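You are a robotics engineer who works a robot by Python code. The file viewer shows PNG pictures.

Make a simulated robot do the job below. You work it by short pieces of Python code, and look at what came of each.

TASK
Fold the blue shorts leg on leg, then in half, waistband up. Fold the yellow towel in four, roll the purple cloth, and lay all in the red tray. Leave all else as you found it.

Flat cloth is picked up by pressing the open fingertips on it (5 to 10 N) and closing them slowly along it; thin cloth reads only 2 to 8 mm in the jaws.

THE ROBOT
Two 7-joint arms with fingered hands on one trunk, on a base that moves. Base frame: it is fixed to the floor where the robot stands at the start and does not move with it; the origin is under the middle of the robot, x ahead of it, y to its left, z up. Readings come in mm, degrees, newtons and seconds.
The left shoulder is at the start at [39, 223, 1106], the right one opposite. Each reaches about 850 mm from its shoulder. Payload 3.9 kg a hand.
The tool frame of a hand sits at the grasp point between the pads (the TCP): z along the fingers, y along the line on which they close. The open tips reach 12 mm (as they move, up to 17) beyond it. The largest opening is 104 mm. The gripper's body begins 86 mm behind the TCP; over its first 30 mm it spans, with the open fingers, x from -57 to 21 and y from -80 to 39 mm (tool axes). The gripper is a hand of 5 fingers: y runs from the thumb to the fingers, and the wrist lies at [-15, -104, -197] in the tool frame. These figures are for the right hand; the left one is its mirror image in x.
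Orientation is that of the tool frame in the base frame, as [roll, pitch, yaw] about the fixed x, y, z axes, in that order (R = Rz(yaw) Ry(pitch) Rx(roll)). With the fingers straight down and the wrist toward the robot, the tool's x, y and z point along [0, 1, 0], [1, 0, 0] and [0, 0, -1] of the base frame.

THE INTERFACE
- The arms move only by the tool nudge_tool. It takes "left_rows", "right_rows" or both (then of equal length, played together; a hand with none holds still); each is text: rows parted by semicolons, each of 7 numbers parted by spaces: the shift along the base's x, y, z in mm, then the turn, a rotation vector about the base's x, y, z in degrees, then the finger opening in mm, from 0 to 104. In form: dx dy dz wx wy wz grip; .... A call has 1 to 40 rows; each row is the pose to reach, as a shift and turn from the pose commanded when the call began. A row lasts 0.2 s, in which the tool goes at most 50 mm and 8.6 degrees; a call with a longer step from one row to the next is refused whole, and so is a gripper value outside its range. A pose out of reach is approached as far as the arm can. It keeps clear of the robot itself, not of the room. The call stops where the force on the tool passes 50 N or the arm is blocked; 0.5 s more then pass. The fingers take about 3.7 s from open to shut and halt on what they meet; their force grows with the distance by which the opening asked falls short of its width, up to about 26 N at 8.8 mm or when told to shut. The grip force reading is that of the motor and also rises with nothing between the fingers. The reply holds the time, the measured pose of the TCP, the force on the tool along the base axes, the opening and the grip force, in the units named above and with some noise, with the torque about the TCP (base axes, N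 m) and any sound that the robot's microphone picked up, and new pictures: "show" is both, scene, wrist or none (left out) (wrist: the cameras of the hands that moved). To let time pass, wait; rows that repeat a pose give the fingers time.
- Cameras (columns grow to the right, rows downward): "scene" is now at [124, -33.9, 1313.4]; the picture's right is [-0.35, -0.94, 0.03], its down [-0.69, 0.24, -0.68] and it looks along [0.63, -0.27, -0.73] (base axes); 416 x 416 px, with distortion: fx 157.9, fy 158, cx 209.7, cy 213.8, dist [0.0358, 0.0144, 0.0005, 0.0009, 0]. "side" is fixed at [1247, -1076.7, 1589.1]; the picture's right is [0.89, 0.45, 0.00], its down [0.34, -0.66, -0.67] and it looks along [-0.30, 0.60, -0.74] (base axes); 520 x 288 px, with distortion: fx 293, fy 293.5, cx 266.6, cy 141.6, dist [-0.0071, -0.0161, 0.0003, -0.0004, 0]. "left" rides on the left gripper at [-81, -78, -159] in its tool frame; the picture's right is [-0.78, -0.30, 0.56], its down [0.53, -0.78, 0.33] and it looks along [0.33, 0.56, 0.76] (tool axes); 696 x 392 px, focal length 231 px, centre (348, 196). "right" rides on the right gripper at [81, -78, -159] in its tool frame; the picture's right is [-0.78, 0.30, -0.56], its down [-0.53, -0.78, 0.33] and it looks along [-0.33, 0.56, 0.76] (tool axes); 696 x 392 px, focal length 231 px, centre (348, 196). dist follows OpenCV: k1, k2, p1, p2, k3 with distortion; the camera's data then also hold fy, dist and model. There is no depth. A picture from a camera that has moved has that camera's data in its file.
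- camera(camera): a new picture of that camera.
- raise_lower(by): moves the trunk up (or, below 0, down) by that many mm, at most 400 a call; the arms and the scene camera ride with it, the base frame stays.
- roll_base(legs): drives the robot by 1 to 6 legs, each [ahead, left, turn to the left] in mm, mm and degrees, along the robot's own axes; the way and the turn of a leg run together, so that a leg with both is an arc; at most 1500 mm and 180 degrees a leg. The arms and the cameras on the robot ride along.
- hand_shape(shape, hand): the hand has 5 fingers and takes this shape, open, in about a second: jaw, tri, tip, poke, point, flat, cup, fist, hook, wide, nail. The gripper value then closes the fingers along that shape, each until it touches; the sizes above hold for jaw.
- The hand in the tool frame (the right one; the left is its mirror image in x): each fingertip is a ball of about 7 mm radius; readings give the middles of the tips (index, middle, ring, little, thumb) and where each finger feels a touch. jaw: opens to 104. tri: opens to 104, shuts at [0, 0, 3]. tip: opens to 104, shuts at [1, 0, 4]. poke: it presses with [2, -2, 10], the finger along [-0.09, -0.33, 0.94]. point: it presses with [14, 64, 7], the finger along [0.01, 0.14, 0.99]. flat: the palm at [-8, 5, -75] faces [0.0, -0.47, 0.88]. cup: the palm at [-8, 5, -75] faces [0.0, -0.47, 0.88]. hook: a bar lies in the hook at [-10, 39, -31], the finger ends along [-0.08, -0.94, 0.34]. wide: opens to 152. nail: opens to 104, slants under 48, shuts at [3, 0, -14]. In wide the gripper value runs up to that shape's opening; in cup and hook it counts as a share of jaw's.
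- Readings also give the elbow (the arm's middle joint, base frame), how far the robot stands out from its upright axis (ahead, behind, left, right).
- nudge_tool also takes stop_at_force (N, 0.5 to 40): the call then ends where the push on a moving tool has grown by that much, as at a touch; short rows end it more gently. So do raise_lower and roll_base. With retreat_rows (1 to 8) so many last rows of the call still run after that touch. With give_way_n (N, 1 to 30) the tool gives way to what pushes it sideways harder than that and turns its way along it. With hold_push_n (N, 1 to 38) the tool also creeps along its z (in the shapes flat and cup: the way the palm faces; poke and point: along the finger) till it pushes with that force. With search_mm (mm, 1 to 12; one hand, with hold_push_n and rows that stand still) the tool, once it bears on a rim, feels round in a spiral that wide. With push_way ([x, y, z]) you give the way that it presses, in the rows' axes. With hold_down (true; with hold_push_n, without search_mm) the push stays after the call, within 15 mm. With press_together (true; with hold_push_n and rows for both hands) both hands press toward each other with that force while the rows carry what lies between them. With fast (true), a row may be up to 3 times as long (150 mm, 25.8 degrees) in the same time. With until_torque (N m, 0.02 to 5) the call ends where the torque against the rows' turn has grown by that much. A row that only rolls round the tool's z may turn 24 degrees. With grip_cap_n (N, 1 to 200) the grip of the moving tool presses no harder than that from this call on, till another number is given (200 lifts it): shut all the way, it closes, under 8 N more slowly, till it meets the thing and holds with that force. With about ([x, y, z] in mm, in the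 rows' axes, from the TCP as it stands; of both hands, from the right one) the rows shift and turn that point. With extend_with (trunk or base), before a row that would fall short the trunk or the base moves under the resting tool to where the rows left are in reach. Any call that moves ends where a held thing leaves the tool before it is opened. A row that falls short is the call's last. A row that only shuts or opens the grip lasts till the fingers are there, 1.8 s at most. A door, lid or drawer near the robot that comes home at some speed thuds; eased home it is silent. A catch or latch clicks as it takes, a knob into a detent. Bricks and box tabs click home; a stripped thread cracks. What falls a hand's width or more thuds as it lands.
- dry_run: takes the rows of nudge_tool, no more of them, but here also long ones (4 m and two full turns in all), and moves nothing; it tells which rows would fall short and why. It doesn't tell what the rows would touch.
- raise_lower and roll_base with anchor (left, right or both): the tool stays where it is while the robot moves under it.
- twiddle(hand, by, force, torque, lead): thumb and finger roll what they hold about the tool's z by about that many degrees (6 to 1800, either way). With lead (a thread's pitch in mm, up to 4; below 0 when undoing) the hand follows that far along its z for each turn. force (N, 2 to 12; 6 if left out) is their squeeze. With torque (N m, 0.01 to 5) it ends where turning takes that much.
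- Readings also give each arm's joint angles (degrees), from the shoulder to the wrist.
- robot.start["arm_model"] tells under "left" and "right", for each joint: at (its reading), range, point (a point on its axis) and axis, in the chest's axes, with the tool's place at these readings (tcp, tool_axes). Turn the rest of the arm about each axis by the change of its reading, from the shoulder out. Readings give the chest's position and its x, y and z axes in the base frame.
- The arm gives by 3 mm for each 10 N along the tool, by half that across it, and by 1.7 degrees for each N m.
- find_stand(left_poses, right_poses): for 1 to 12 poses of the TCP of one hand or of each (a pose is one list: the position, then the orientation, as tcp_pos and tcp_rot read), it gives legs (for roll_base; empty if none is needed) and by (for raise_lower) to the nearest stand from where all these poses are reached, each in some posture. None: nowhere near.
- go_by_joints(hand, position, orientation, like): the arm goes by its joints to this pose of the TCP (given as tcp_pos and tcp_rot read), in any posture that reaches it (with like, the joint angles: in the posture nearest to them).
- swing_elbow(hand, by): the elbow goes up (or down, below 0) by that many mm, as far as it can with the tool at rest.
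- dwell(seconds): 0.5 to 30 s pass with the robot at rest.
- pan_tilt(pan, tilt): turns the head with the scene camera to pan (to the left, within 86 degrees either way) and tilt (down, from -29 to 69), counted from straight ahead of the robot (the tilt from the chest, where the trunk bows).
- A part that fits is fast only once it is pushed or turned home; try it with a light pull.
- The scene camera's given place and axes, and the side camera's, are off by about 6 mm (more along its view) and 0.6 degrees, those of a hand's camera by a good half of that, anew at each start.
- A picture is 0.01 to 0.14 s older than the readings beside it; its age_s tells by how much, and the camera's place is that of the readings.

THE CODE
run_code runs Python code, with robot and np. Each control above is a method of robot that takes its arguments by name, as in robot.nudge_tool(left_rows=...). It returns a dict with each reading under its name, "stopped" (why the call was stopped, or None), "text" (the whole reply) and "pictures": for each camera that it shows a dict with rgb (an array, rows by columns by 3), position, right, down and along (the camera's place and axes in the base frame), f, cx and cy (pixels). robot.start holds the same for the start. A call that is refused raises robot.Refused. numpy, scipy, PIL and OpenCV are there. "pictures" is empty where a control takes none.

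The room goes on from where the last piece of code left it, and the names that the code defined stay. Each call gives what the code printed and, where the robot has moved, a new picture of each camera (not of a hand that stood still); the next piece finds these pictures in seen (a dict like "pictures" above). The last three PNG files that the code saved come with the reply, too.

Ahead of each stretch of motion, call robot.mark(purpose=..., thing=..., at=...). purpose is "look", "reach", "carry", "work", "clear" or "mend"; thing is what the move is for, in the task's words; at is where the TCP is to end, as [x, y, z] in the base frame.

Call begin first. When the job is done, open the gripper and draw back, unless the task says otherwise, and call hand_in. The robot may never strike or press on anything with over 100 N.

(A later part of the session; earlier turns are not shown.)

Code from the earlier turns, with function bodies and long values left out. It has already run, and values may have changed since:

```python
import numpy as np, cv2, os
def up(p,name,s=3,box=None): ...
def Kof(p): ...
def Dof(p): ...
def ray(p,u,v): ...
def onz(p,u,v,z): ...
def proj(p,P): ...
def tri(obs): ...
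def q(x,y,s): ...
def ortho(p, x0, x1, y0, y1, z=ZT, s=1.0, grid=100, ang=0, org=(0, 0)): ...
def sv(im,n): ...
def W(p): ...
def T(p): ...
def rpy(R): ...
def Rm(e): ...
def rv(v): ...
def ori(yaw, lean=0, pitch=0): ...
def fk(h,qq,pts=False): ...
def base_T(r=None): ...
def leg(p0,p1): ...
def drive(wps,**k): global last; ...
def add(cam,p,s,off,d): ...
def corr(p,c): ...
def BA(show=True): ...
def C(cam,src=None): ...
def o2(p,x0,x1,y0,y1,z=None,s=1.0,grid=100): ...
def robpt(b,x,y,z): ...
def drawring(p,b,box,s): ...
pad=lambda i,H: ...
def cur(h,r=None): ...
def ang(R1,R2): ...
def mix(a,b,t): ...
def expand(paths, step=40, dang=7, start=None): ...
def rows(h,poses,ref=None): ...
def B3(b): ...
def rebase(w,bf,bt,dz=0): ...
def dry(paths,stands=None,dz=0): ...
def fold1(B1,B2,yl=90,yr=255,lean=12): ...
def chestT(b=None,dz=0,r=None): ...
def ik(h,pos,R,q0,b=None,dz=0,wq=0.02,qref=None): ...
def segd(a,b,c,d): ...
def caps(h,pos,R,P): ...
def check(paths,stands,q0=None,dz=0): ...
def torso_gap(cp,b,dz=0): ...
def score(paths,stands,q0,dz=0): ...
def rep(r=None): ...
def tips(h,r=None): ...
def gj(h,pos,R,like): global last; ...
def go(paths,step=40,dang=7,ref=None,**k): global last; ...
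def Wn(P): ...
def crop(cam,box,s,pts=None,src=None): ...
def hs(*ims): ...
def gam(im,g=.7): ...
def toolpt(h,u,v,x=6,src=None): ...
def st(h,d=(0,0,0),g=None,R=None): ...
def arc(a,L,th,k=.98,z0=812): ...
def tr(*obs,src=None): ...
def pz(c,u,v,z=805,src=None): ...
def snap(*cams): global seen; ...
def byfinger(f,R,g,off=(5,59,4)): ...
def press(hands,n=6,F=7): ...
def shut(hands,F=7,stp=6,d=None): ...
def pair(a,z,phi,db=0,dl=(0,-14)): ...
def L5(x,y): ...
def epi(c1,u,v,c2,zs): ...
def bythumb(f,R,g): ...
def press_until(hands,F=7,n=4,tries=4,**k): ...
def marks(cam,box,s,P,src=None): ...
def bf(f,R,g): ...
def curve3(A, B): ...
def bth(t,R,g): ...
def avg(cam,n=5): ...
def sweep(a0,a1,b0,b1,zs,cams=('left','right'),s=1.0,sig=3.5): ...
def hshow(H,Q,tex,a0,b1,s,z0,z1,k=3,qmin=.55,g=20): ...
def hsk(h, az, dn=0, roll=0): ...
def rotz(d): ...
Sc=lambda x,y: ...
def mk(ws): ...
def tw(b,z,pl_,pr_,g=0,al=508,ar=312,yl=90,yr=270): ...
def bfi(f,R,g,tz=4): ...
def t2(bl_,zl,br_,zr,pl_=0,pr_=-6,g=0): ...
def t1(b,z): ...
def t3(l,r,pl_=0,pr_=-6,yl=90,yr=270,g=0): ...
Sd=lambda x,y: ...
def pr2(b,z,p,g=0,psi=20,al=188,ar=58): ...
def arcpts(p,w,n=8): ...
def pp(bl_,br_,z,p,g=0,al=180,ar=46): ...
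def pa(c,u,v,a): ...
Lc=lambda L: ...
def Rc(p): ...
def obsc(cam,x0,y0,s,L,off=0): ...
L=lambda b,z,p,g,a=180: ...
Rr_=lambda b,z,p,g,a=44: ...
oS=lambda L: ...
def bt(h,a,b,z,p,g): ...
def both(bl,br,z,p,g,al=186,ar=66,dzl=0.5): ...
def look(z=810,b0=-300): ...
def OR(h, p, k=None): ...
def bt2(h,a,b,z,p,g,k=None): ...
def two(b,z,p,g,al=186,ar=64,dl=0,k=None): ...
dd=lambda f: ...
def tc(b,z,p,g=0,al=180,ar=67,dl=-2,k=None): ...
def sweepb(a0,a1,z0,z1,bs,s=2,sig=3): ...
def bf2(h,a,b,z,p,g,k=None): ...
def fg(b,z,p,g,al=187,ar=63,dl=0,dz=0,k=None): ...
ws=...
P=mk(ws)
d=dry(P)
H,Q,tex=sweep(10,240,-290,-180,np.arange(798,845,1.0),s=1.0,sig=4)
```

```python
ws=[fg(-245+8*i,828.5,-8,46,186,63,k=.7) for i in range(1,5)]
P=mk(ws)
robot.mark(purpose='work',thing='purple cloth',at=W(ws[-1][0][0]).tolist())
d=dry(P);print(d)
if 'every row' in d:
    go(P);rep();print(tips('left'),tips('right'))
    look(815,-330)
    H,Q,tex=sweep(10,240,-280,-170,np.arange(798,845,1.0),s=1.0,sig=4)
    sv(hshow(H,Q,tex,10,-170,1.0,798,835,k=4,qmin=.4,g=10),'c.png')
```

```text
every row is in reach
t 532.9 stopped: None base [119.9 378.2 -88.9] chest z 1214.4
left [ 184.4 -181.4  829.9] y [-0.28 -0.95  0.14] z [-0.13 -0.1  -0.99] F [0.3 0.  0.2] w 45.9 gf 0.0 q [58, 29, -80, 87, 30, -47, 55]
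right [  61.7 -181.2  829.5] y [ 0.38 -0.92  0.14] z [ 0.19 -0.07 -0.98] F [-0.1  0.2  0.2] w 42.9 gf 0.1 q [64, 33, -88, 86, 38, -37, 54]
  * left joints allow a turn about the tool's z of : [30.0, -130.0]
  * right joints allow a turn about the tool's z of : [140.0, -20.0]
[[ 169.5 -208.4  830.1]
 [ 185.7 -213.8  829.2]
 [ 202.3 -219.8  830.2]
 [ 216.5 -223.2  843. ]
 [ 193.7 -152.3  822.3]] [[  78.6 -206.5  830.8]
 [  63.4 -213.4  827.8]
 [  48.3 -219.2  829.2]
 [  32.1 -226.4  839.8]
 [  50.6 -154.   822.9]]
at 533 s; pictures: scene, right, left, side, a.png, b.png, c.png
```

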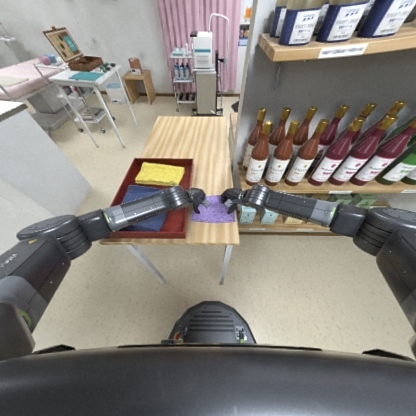

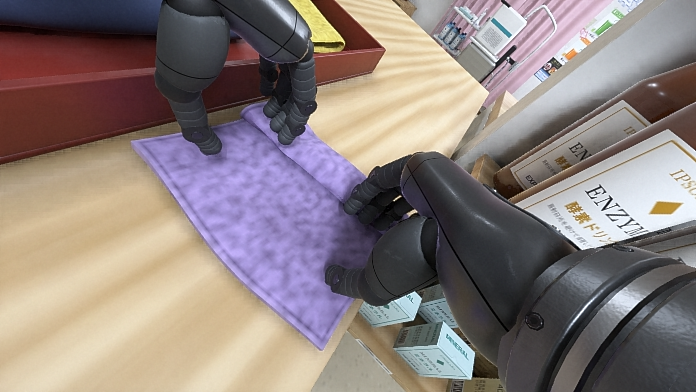

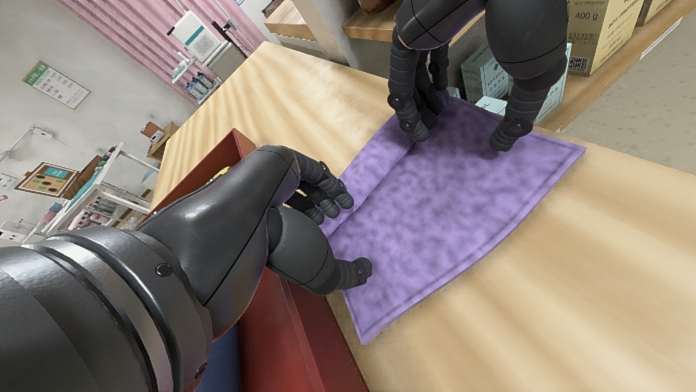

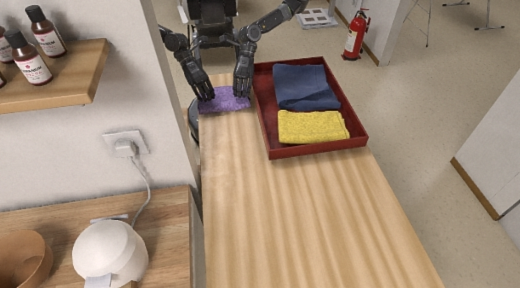

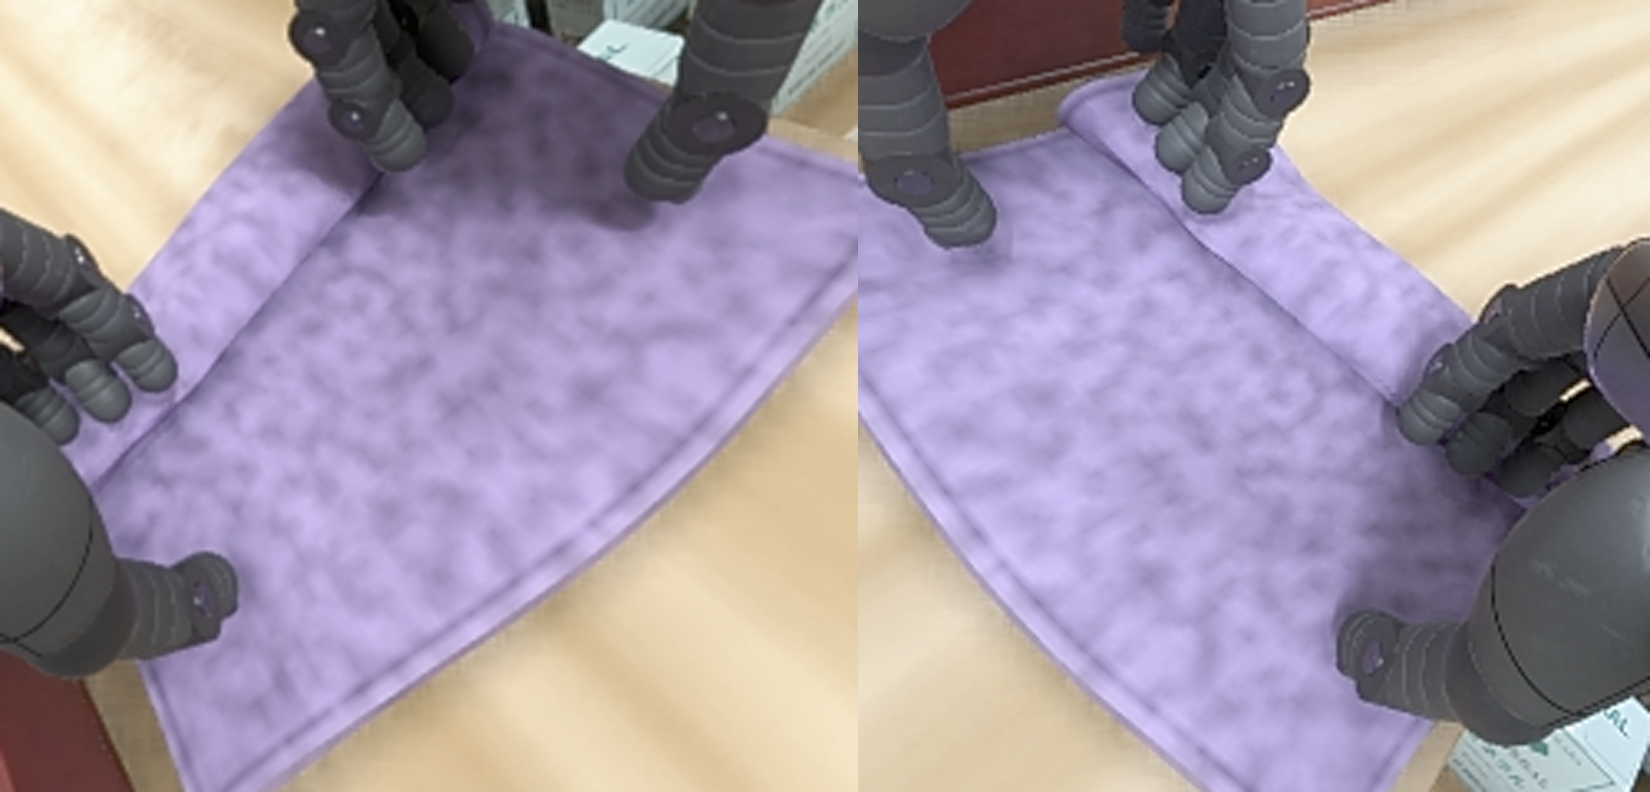

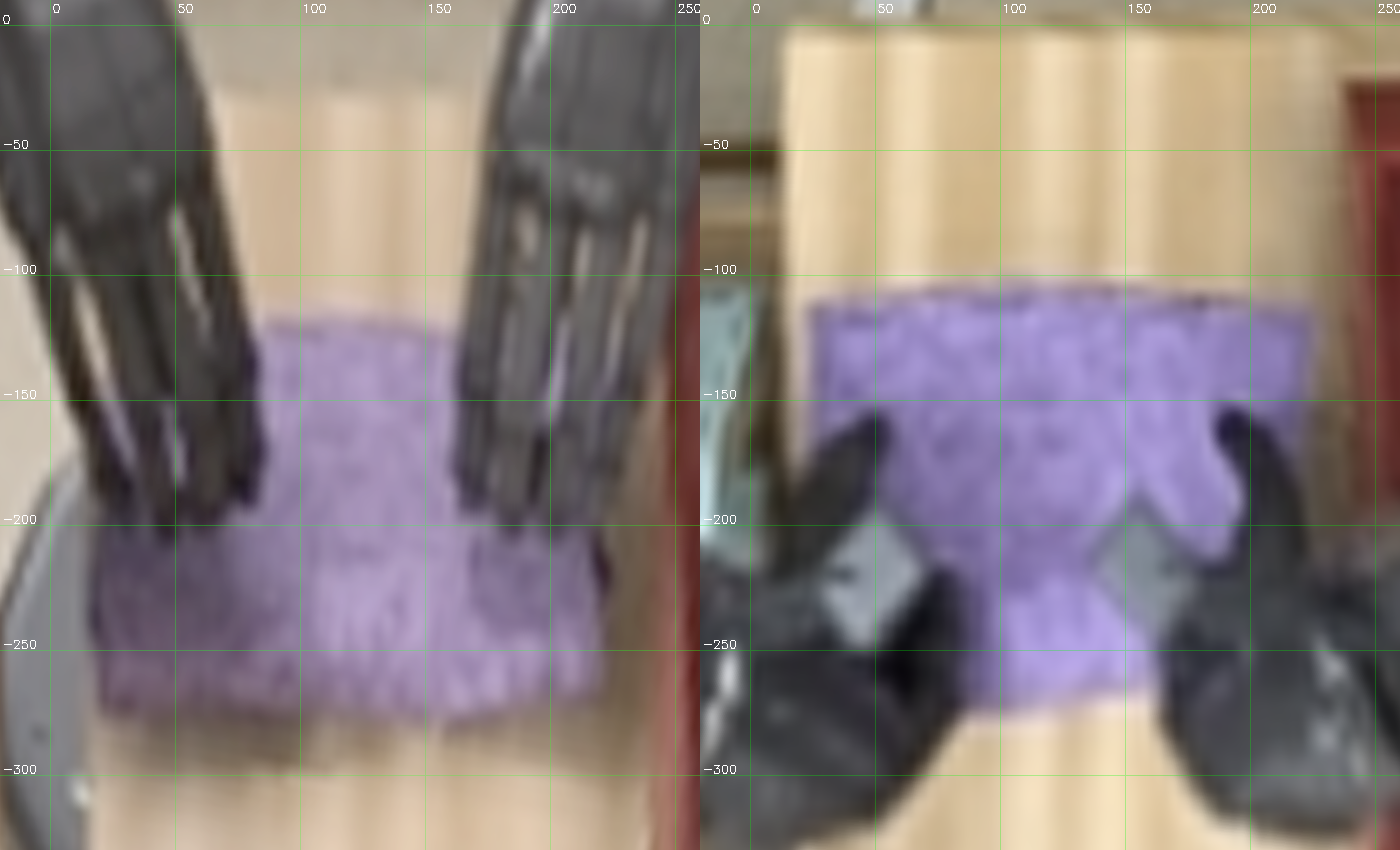

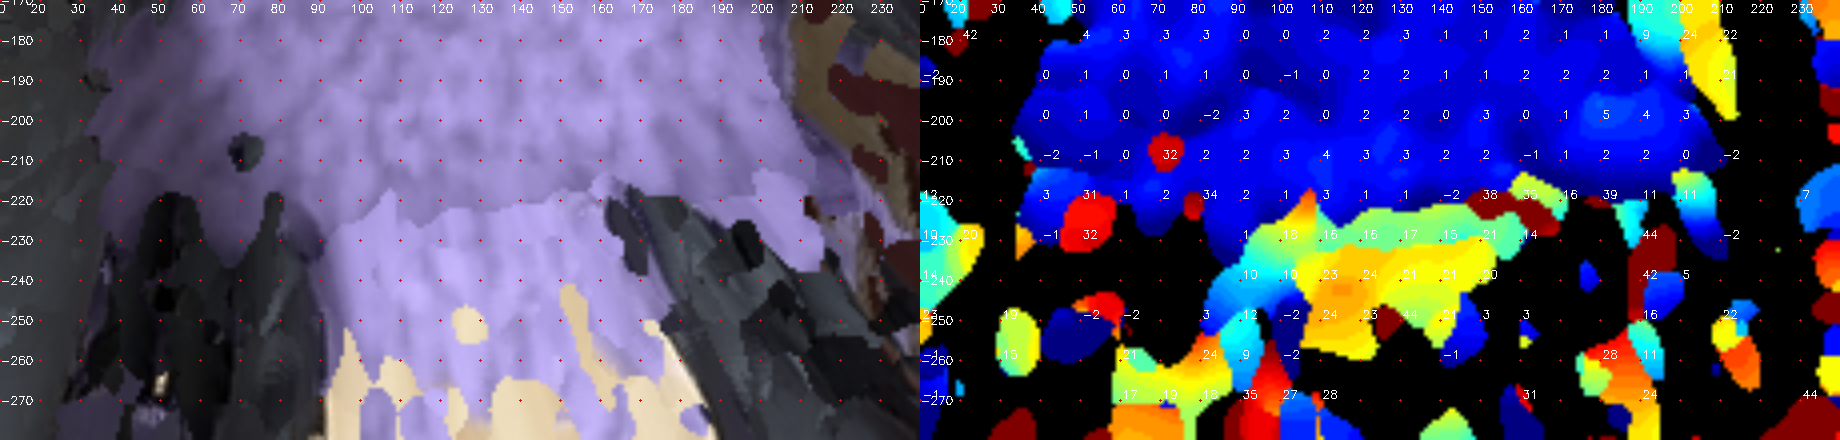

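```python
def fg2(b,z,p,g,dl=2,dz=0,al=185,ar=63): return (bf2('left',al,b+dl,z+dz,p,g,.7),bf2('right',ar,b,z,p,g,.6))
ws=[fg2(-222,836,-7,51),fg2(-245,839,-5,57),fg2(-270,838,-3,63),fg2(-288,830,-1,68),fg2(-290,820,0,72),fg2(-287,817,0,72),
    fg2(-279,819,0,72),fg2(-271,822,0,72),fg2(-262,824,0,72),fg2(-252,824.5,0,72),fg2(-242,824.5,0,72)]
P=mk(ws)
robot.mark(purpose='work',thing='purple cloth',at=W(ws[-1][0][0]).tolist())
d=dry(P);print(d)
if 'every row' in d:
    go(P);rep();print(tips('left'),tips('right'))
    look(815,-330)
    H,Q,tex=sweep(10,240,-280,-170,np.arange(798,845,1.0),s=1.0,sig=4)
    sv(hshow(H,Q,tex,10,-170,1.0,798,835,k=4,qmin=.4,g=10),'c.png')
```

```text
every row is in reach
t 535.7 stopped: None base [119.9 378.2 -88.9] chest z 1215.1
left [ 187.6 -195.9  830.1] y [-0.29 -0.96  0.  ] z [-0.09  0.02 -1.  ] F [0.1 0.  0.2] w 71.8 gf 0.0 q [64, 25, -81, 78, 45, -49, 45]
right [  53.8 -199.5  830.1] y [ 0.42 -0.91 -0.  ] z [ 0.12  0.06 -0.99] F [-0.1 -0.   0. ] w 72.9 gf 0.1 q [71, 29, -93, 76, 60, -39, 38]
  * left joints allow a turn about the tool's z of : [80.0, -100.0]
  * right joints allow a turn about the tool's z of : [110.0, -10.0]
[[ 169.6 -235.   826.6]
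 [ 185.1 -240.4  825.7]
 [ 201.7 -246.2  826.6]
 [ 216.  -250.3  839.7]
 [ 200.1 -154.3  826.9]] [[  77.3 -235.3  827.3]
 [  61.9 -242.2  824.3]
 [  47.6 -249.8  826.5]
 [  31.7 -259.   836.5]
 [  35.9 -160.4  827. ]]
at 536 s; pictures: scene, right, left, side, a.png, b.png, c.png
```

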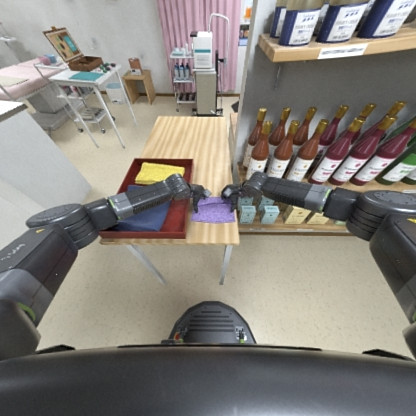

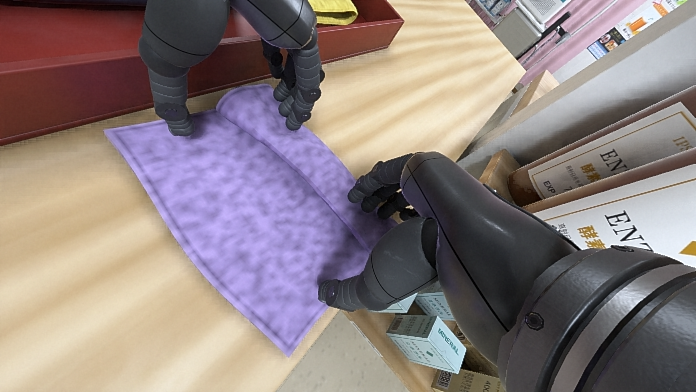

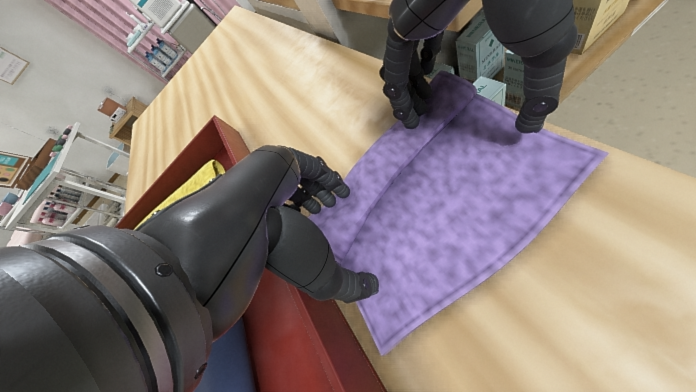

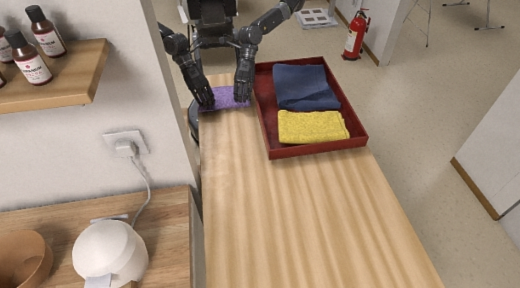

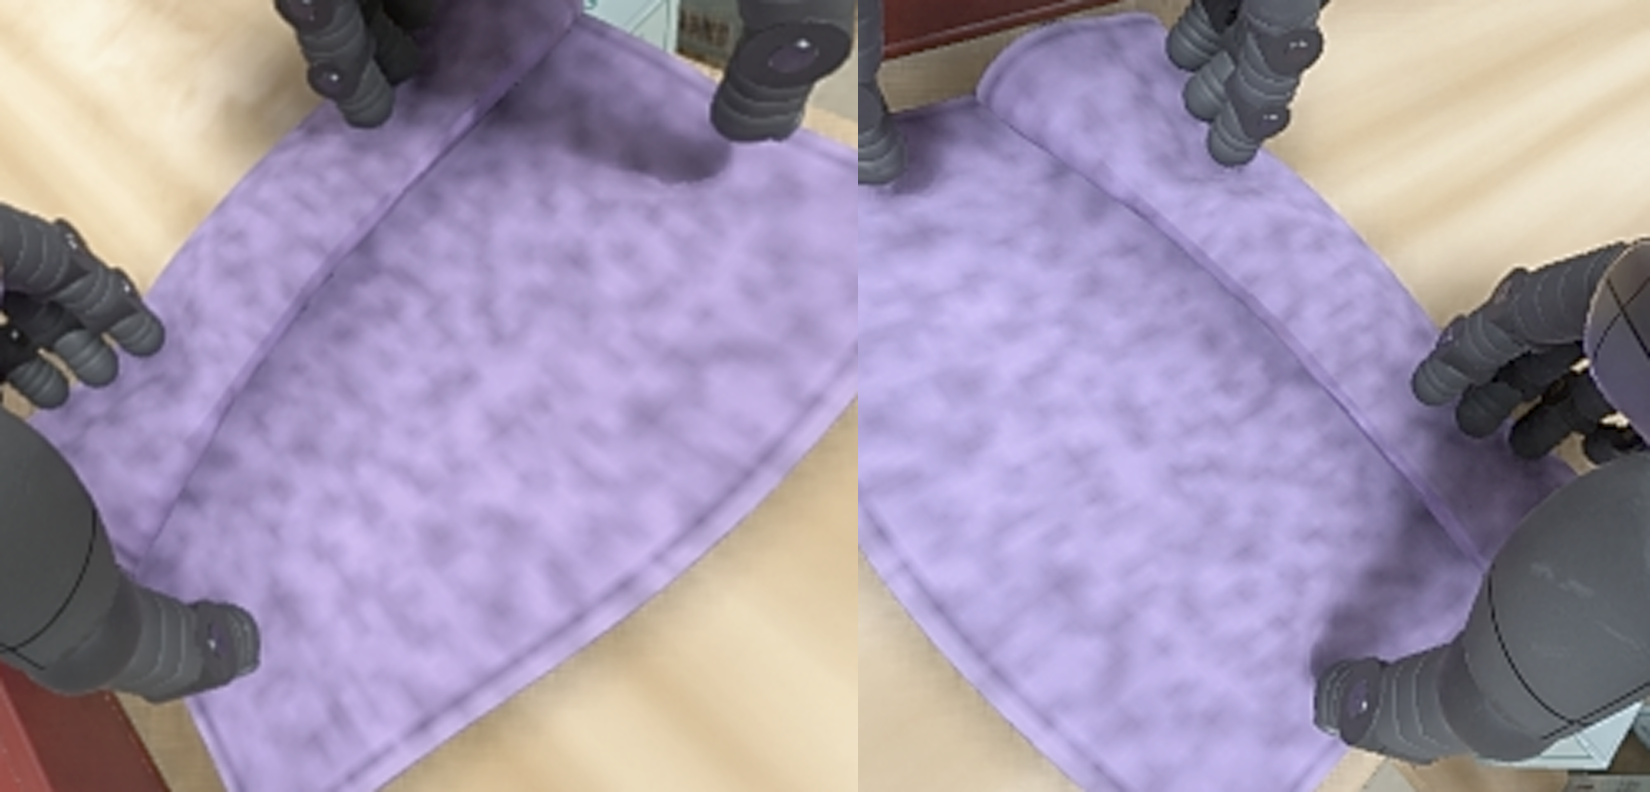

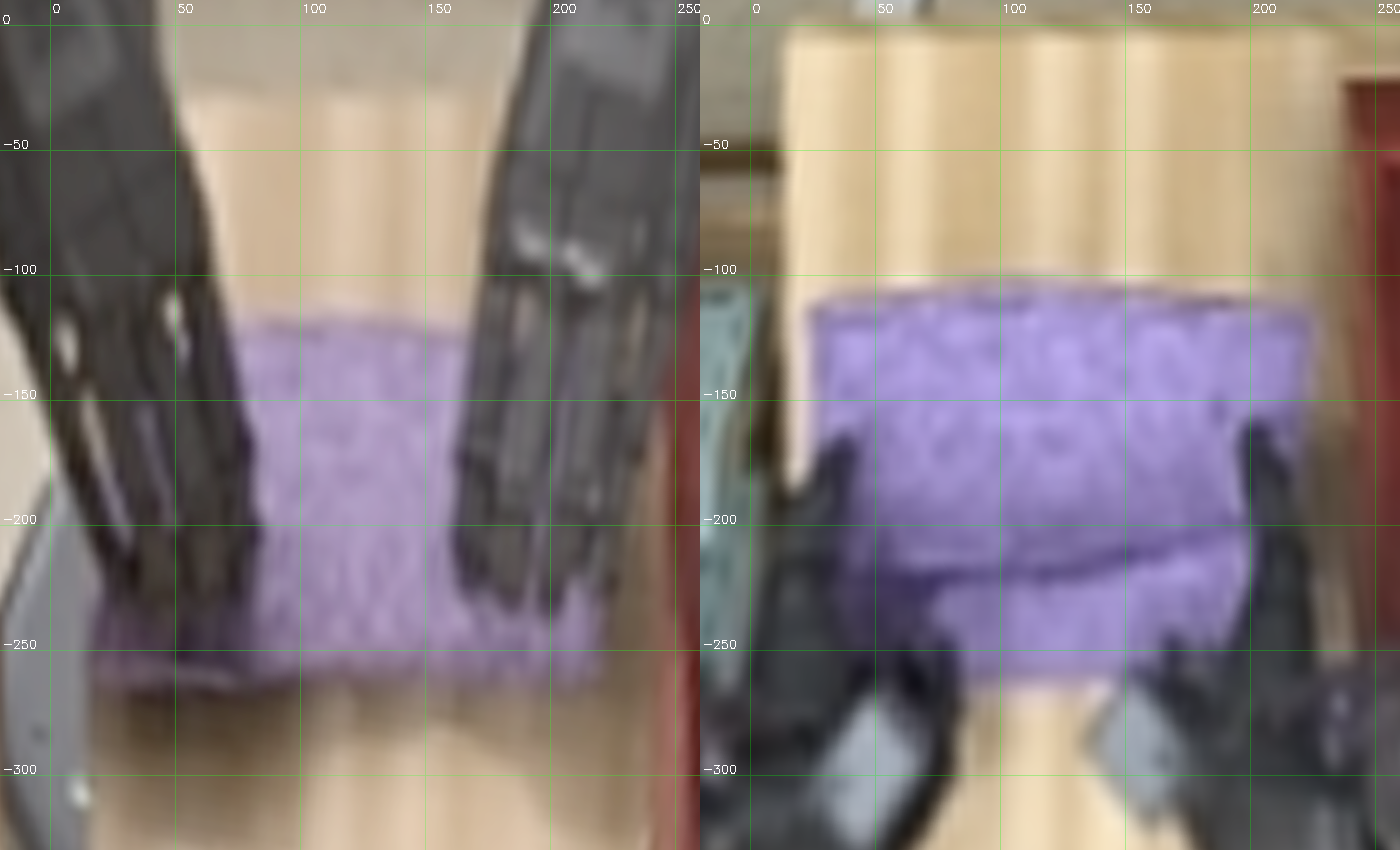

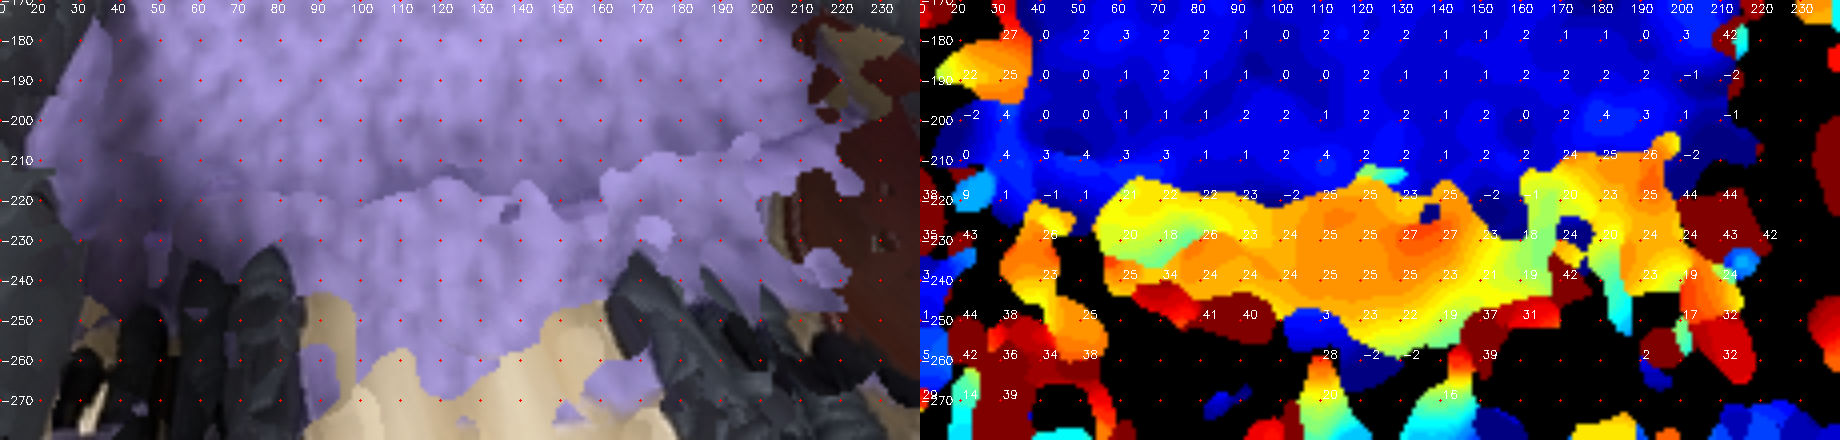

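```python
def look2(z=818,b1=-150):
    look(z,-310)
    H,Q,tex=sweep(10,240,b1-120,b1,np.arange(798,855,1.0),s=1.0,sig=4)
    sv(hshow(H,Q,tex,10,b1,1.0,798,845,k=4,qmin=.4,g=10),'c.png')
ws=[fg2(-242+9*i,823.8,0,72,dl=2,dz=-0.5) for i in range(1,6)]
P=mk(ws)
robot.mark(purpose='work',thing='purple cloth',at=W(ws[-1][0][0]).tolist())
d=dry(P);print(d)
if 'every row' in d:
    go(P);rep();print(tips('left'),tips('right'))
    look2()
```

```text
every row is in reach
t 537.1 stopped: None base [119.9 378.2 -88.9] chest z 1214.5
left [ 187.4 -150.2  829. ] y [-0.29 -0.96 -0.  ] z [-0.09  0.03 -1.  ] F [0.2 0.1 0.2] w 71.8 gf 0.0 q [62, 30, -82, 89, 40, -53, 53]
right [  54.6 -153.6  830.4] y [ 0.42 -0.91 -0.  ] z [ 0.12  0.06 -0.99] F [ 0.2 -0.   0.6] w 73.3 gf 0.1 q [70, 34, -94, 88, 50, -41, 49]
  * left joints allow a turn about the tool's z of : [100.0, -130.0]
  * right joints allow a turn about the tool's z of : [140.0, -20.0]
[[ 169.3 -189.2  825.2]
 [ 184.8 -194.7  824.3]
 [ 201.4 -200.5  825.1]
 [ 215.7 -204.7  838.1]
 [ 200.  -108.7  826.1]] [[  78.3 -189.2  827.6]
 [  63.2 -197.1  825.1]
 [  48.7 -203.9  826.8]
 [  32.9 -213.2  836.8]
 [  36.4 -114.6  827.3]]
at 537 s; pictures: scene, right, left, side, a.png, b.png, c.png
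```

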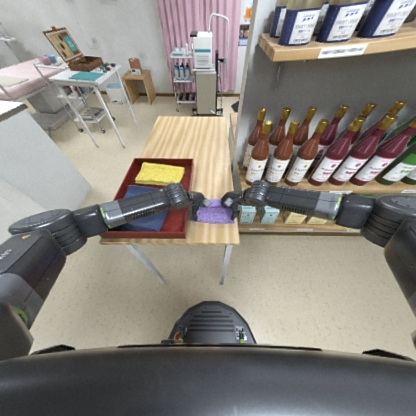

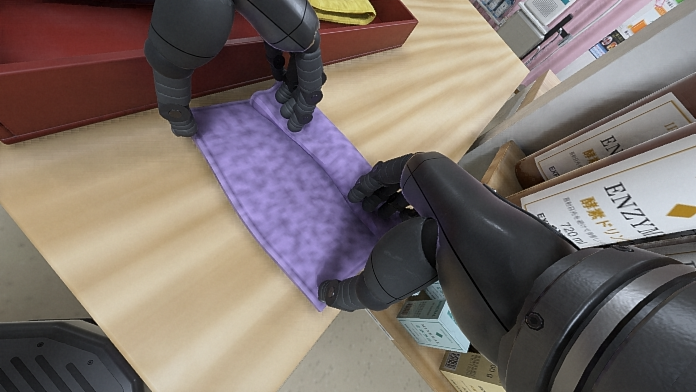

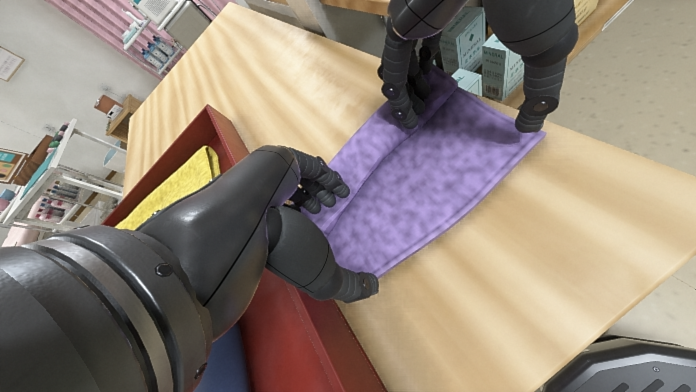

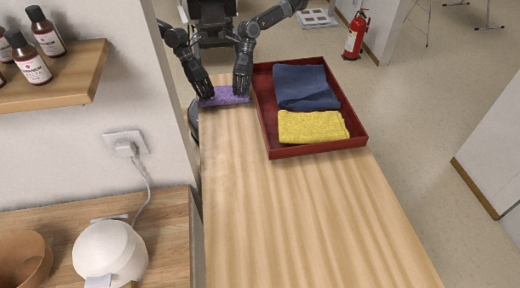

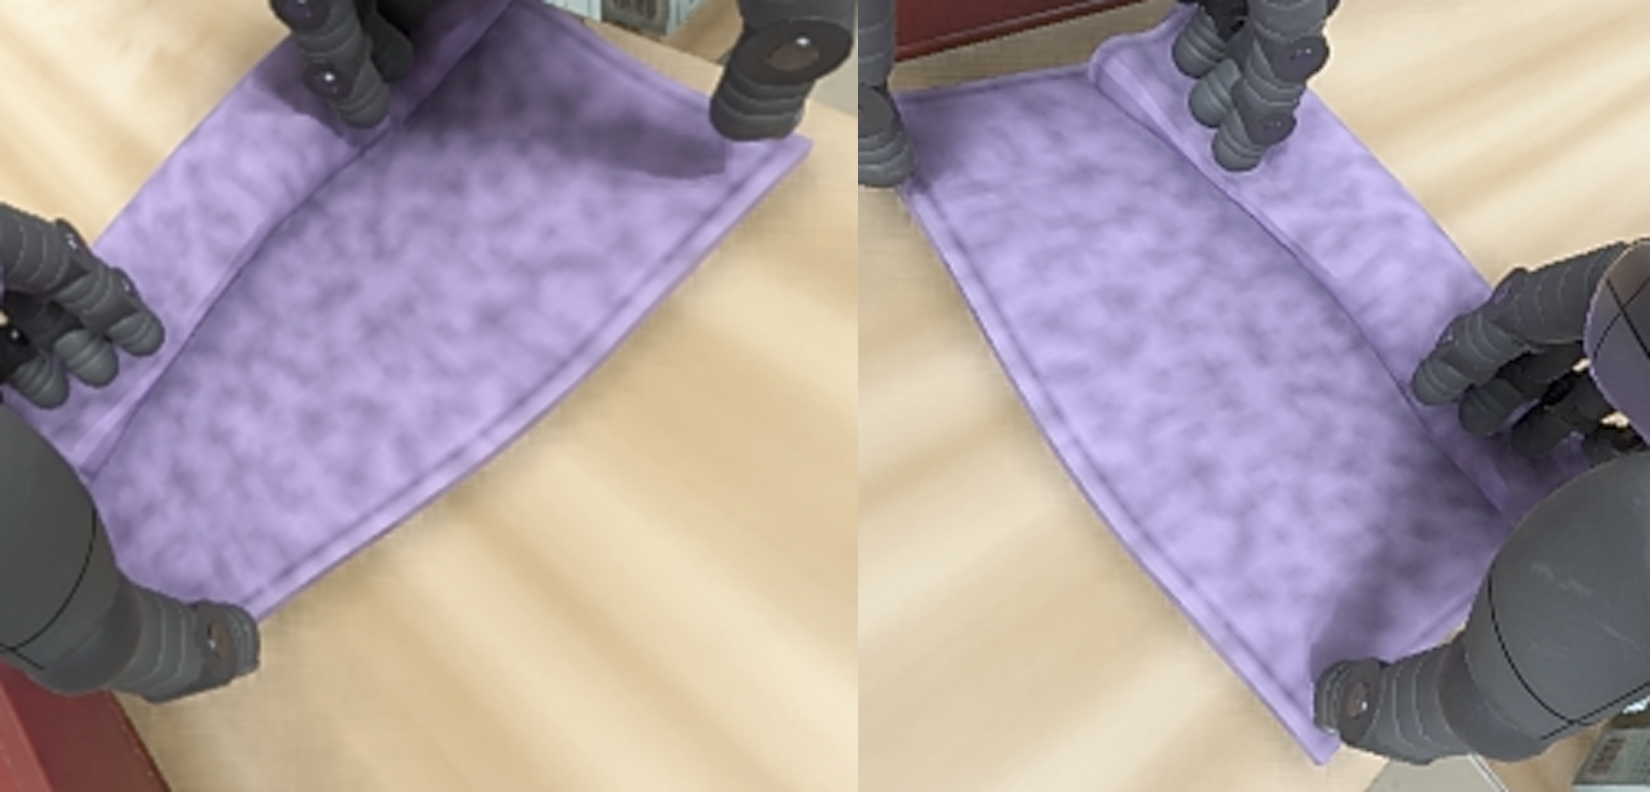

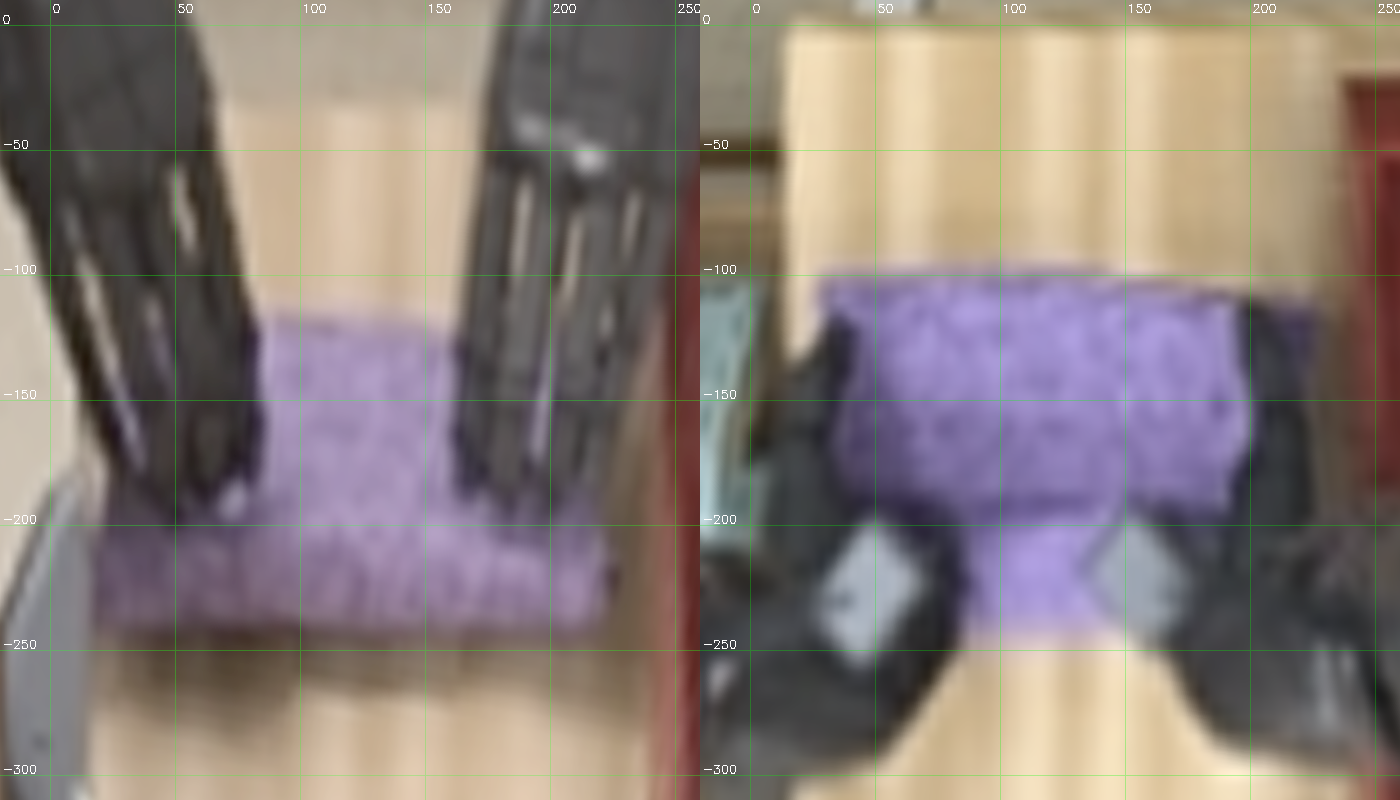

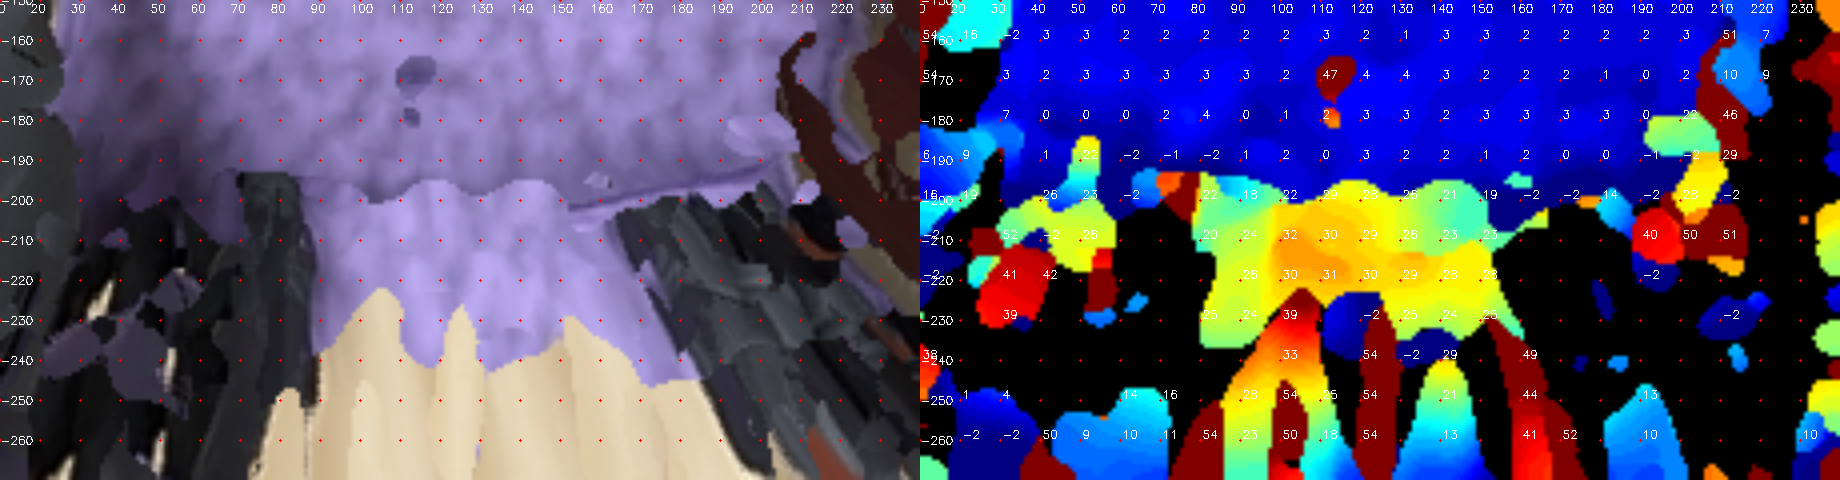

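```python
ws=[fg2(-197,838,0,72),fg2(-208,846,0,72),fg2(-235,847,0,72),fg2(-256,839,0,72),fg2(-261,825,0,72),fg2(-256,820,0,72),
    fg2(-247,822,0,72),fg2(-238,826,0,72),fg2(-229,828.5,0,72),fg2(-219,829,0,72),fg2(-209,829,0,72),fg2(-199,829,0,72)]
for w in ws: w[0][0][2]-=1
P=mk(ws)
robot.mark(purpose='work',thing='purple cloth',at=W(ws[-1][0][0]).tolist())
d=dry(P);print(d)
if 'every row' in d:
    go(P);rep();print(tips('left'),tips('right'))
    look2(818,-130)
```

```text
every row is in reach
t 540.1 stopped: None base [119.9 378.2 -88.9] chest z 1215.5
left [ 187.  -153.2  833.8] y [-0.29 -0.96  0.01] z [-0.09  0.02 -1.  ] F [0.5 0.3 0.5] w 71.8 gf 0.1 q [62, 30, -82, 89, 40, -53, 53]
right [  54.6 -154.5  833.9] y [ 0.41 -0.91  0.  ] z [ 0.11  0.05 -0.99] F [ 0.1 -0.1  0.2] w 73.3 gf 0.0 q [70, 34, -93, 89, 49, -43, 49]
  * left joints allow a turn about the tool's z of : [100.0, -130.0]
  * right joints allow a turn about the tool's z of : [140.0, -20.0]
[[ 168.9 -192.2  830.4]
 [ 184.4 -197.7  829.5]
 [ 201.  -203.5  830.4]
 [ 215.3 -207.6  843.5]
 [ 199.6 -111.6  830.6]] [[  78.  -190.3  831.2]
 [  62.8 -198.1  828.9]
 [  48.3 -204.8  830.7]
 [  32.5 -213.9  840.9]
 [  37.8 -114.8  830.9]]
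at 540 s; pictures: scene, right, left, side, a.png, b.png, c.png
```

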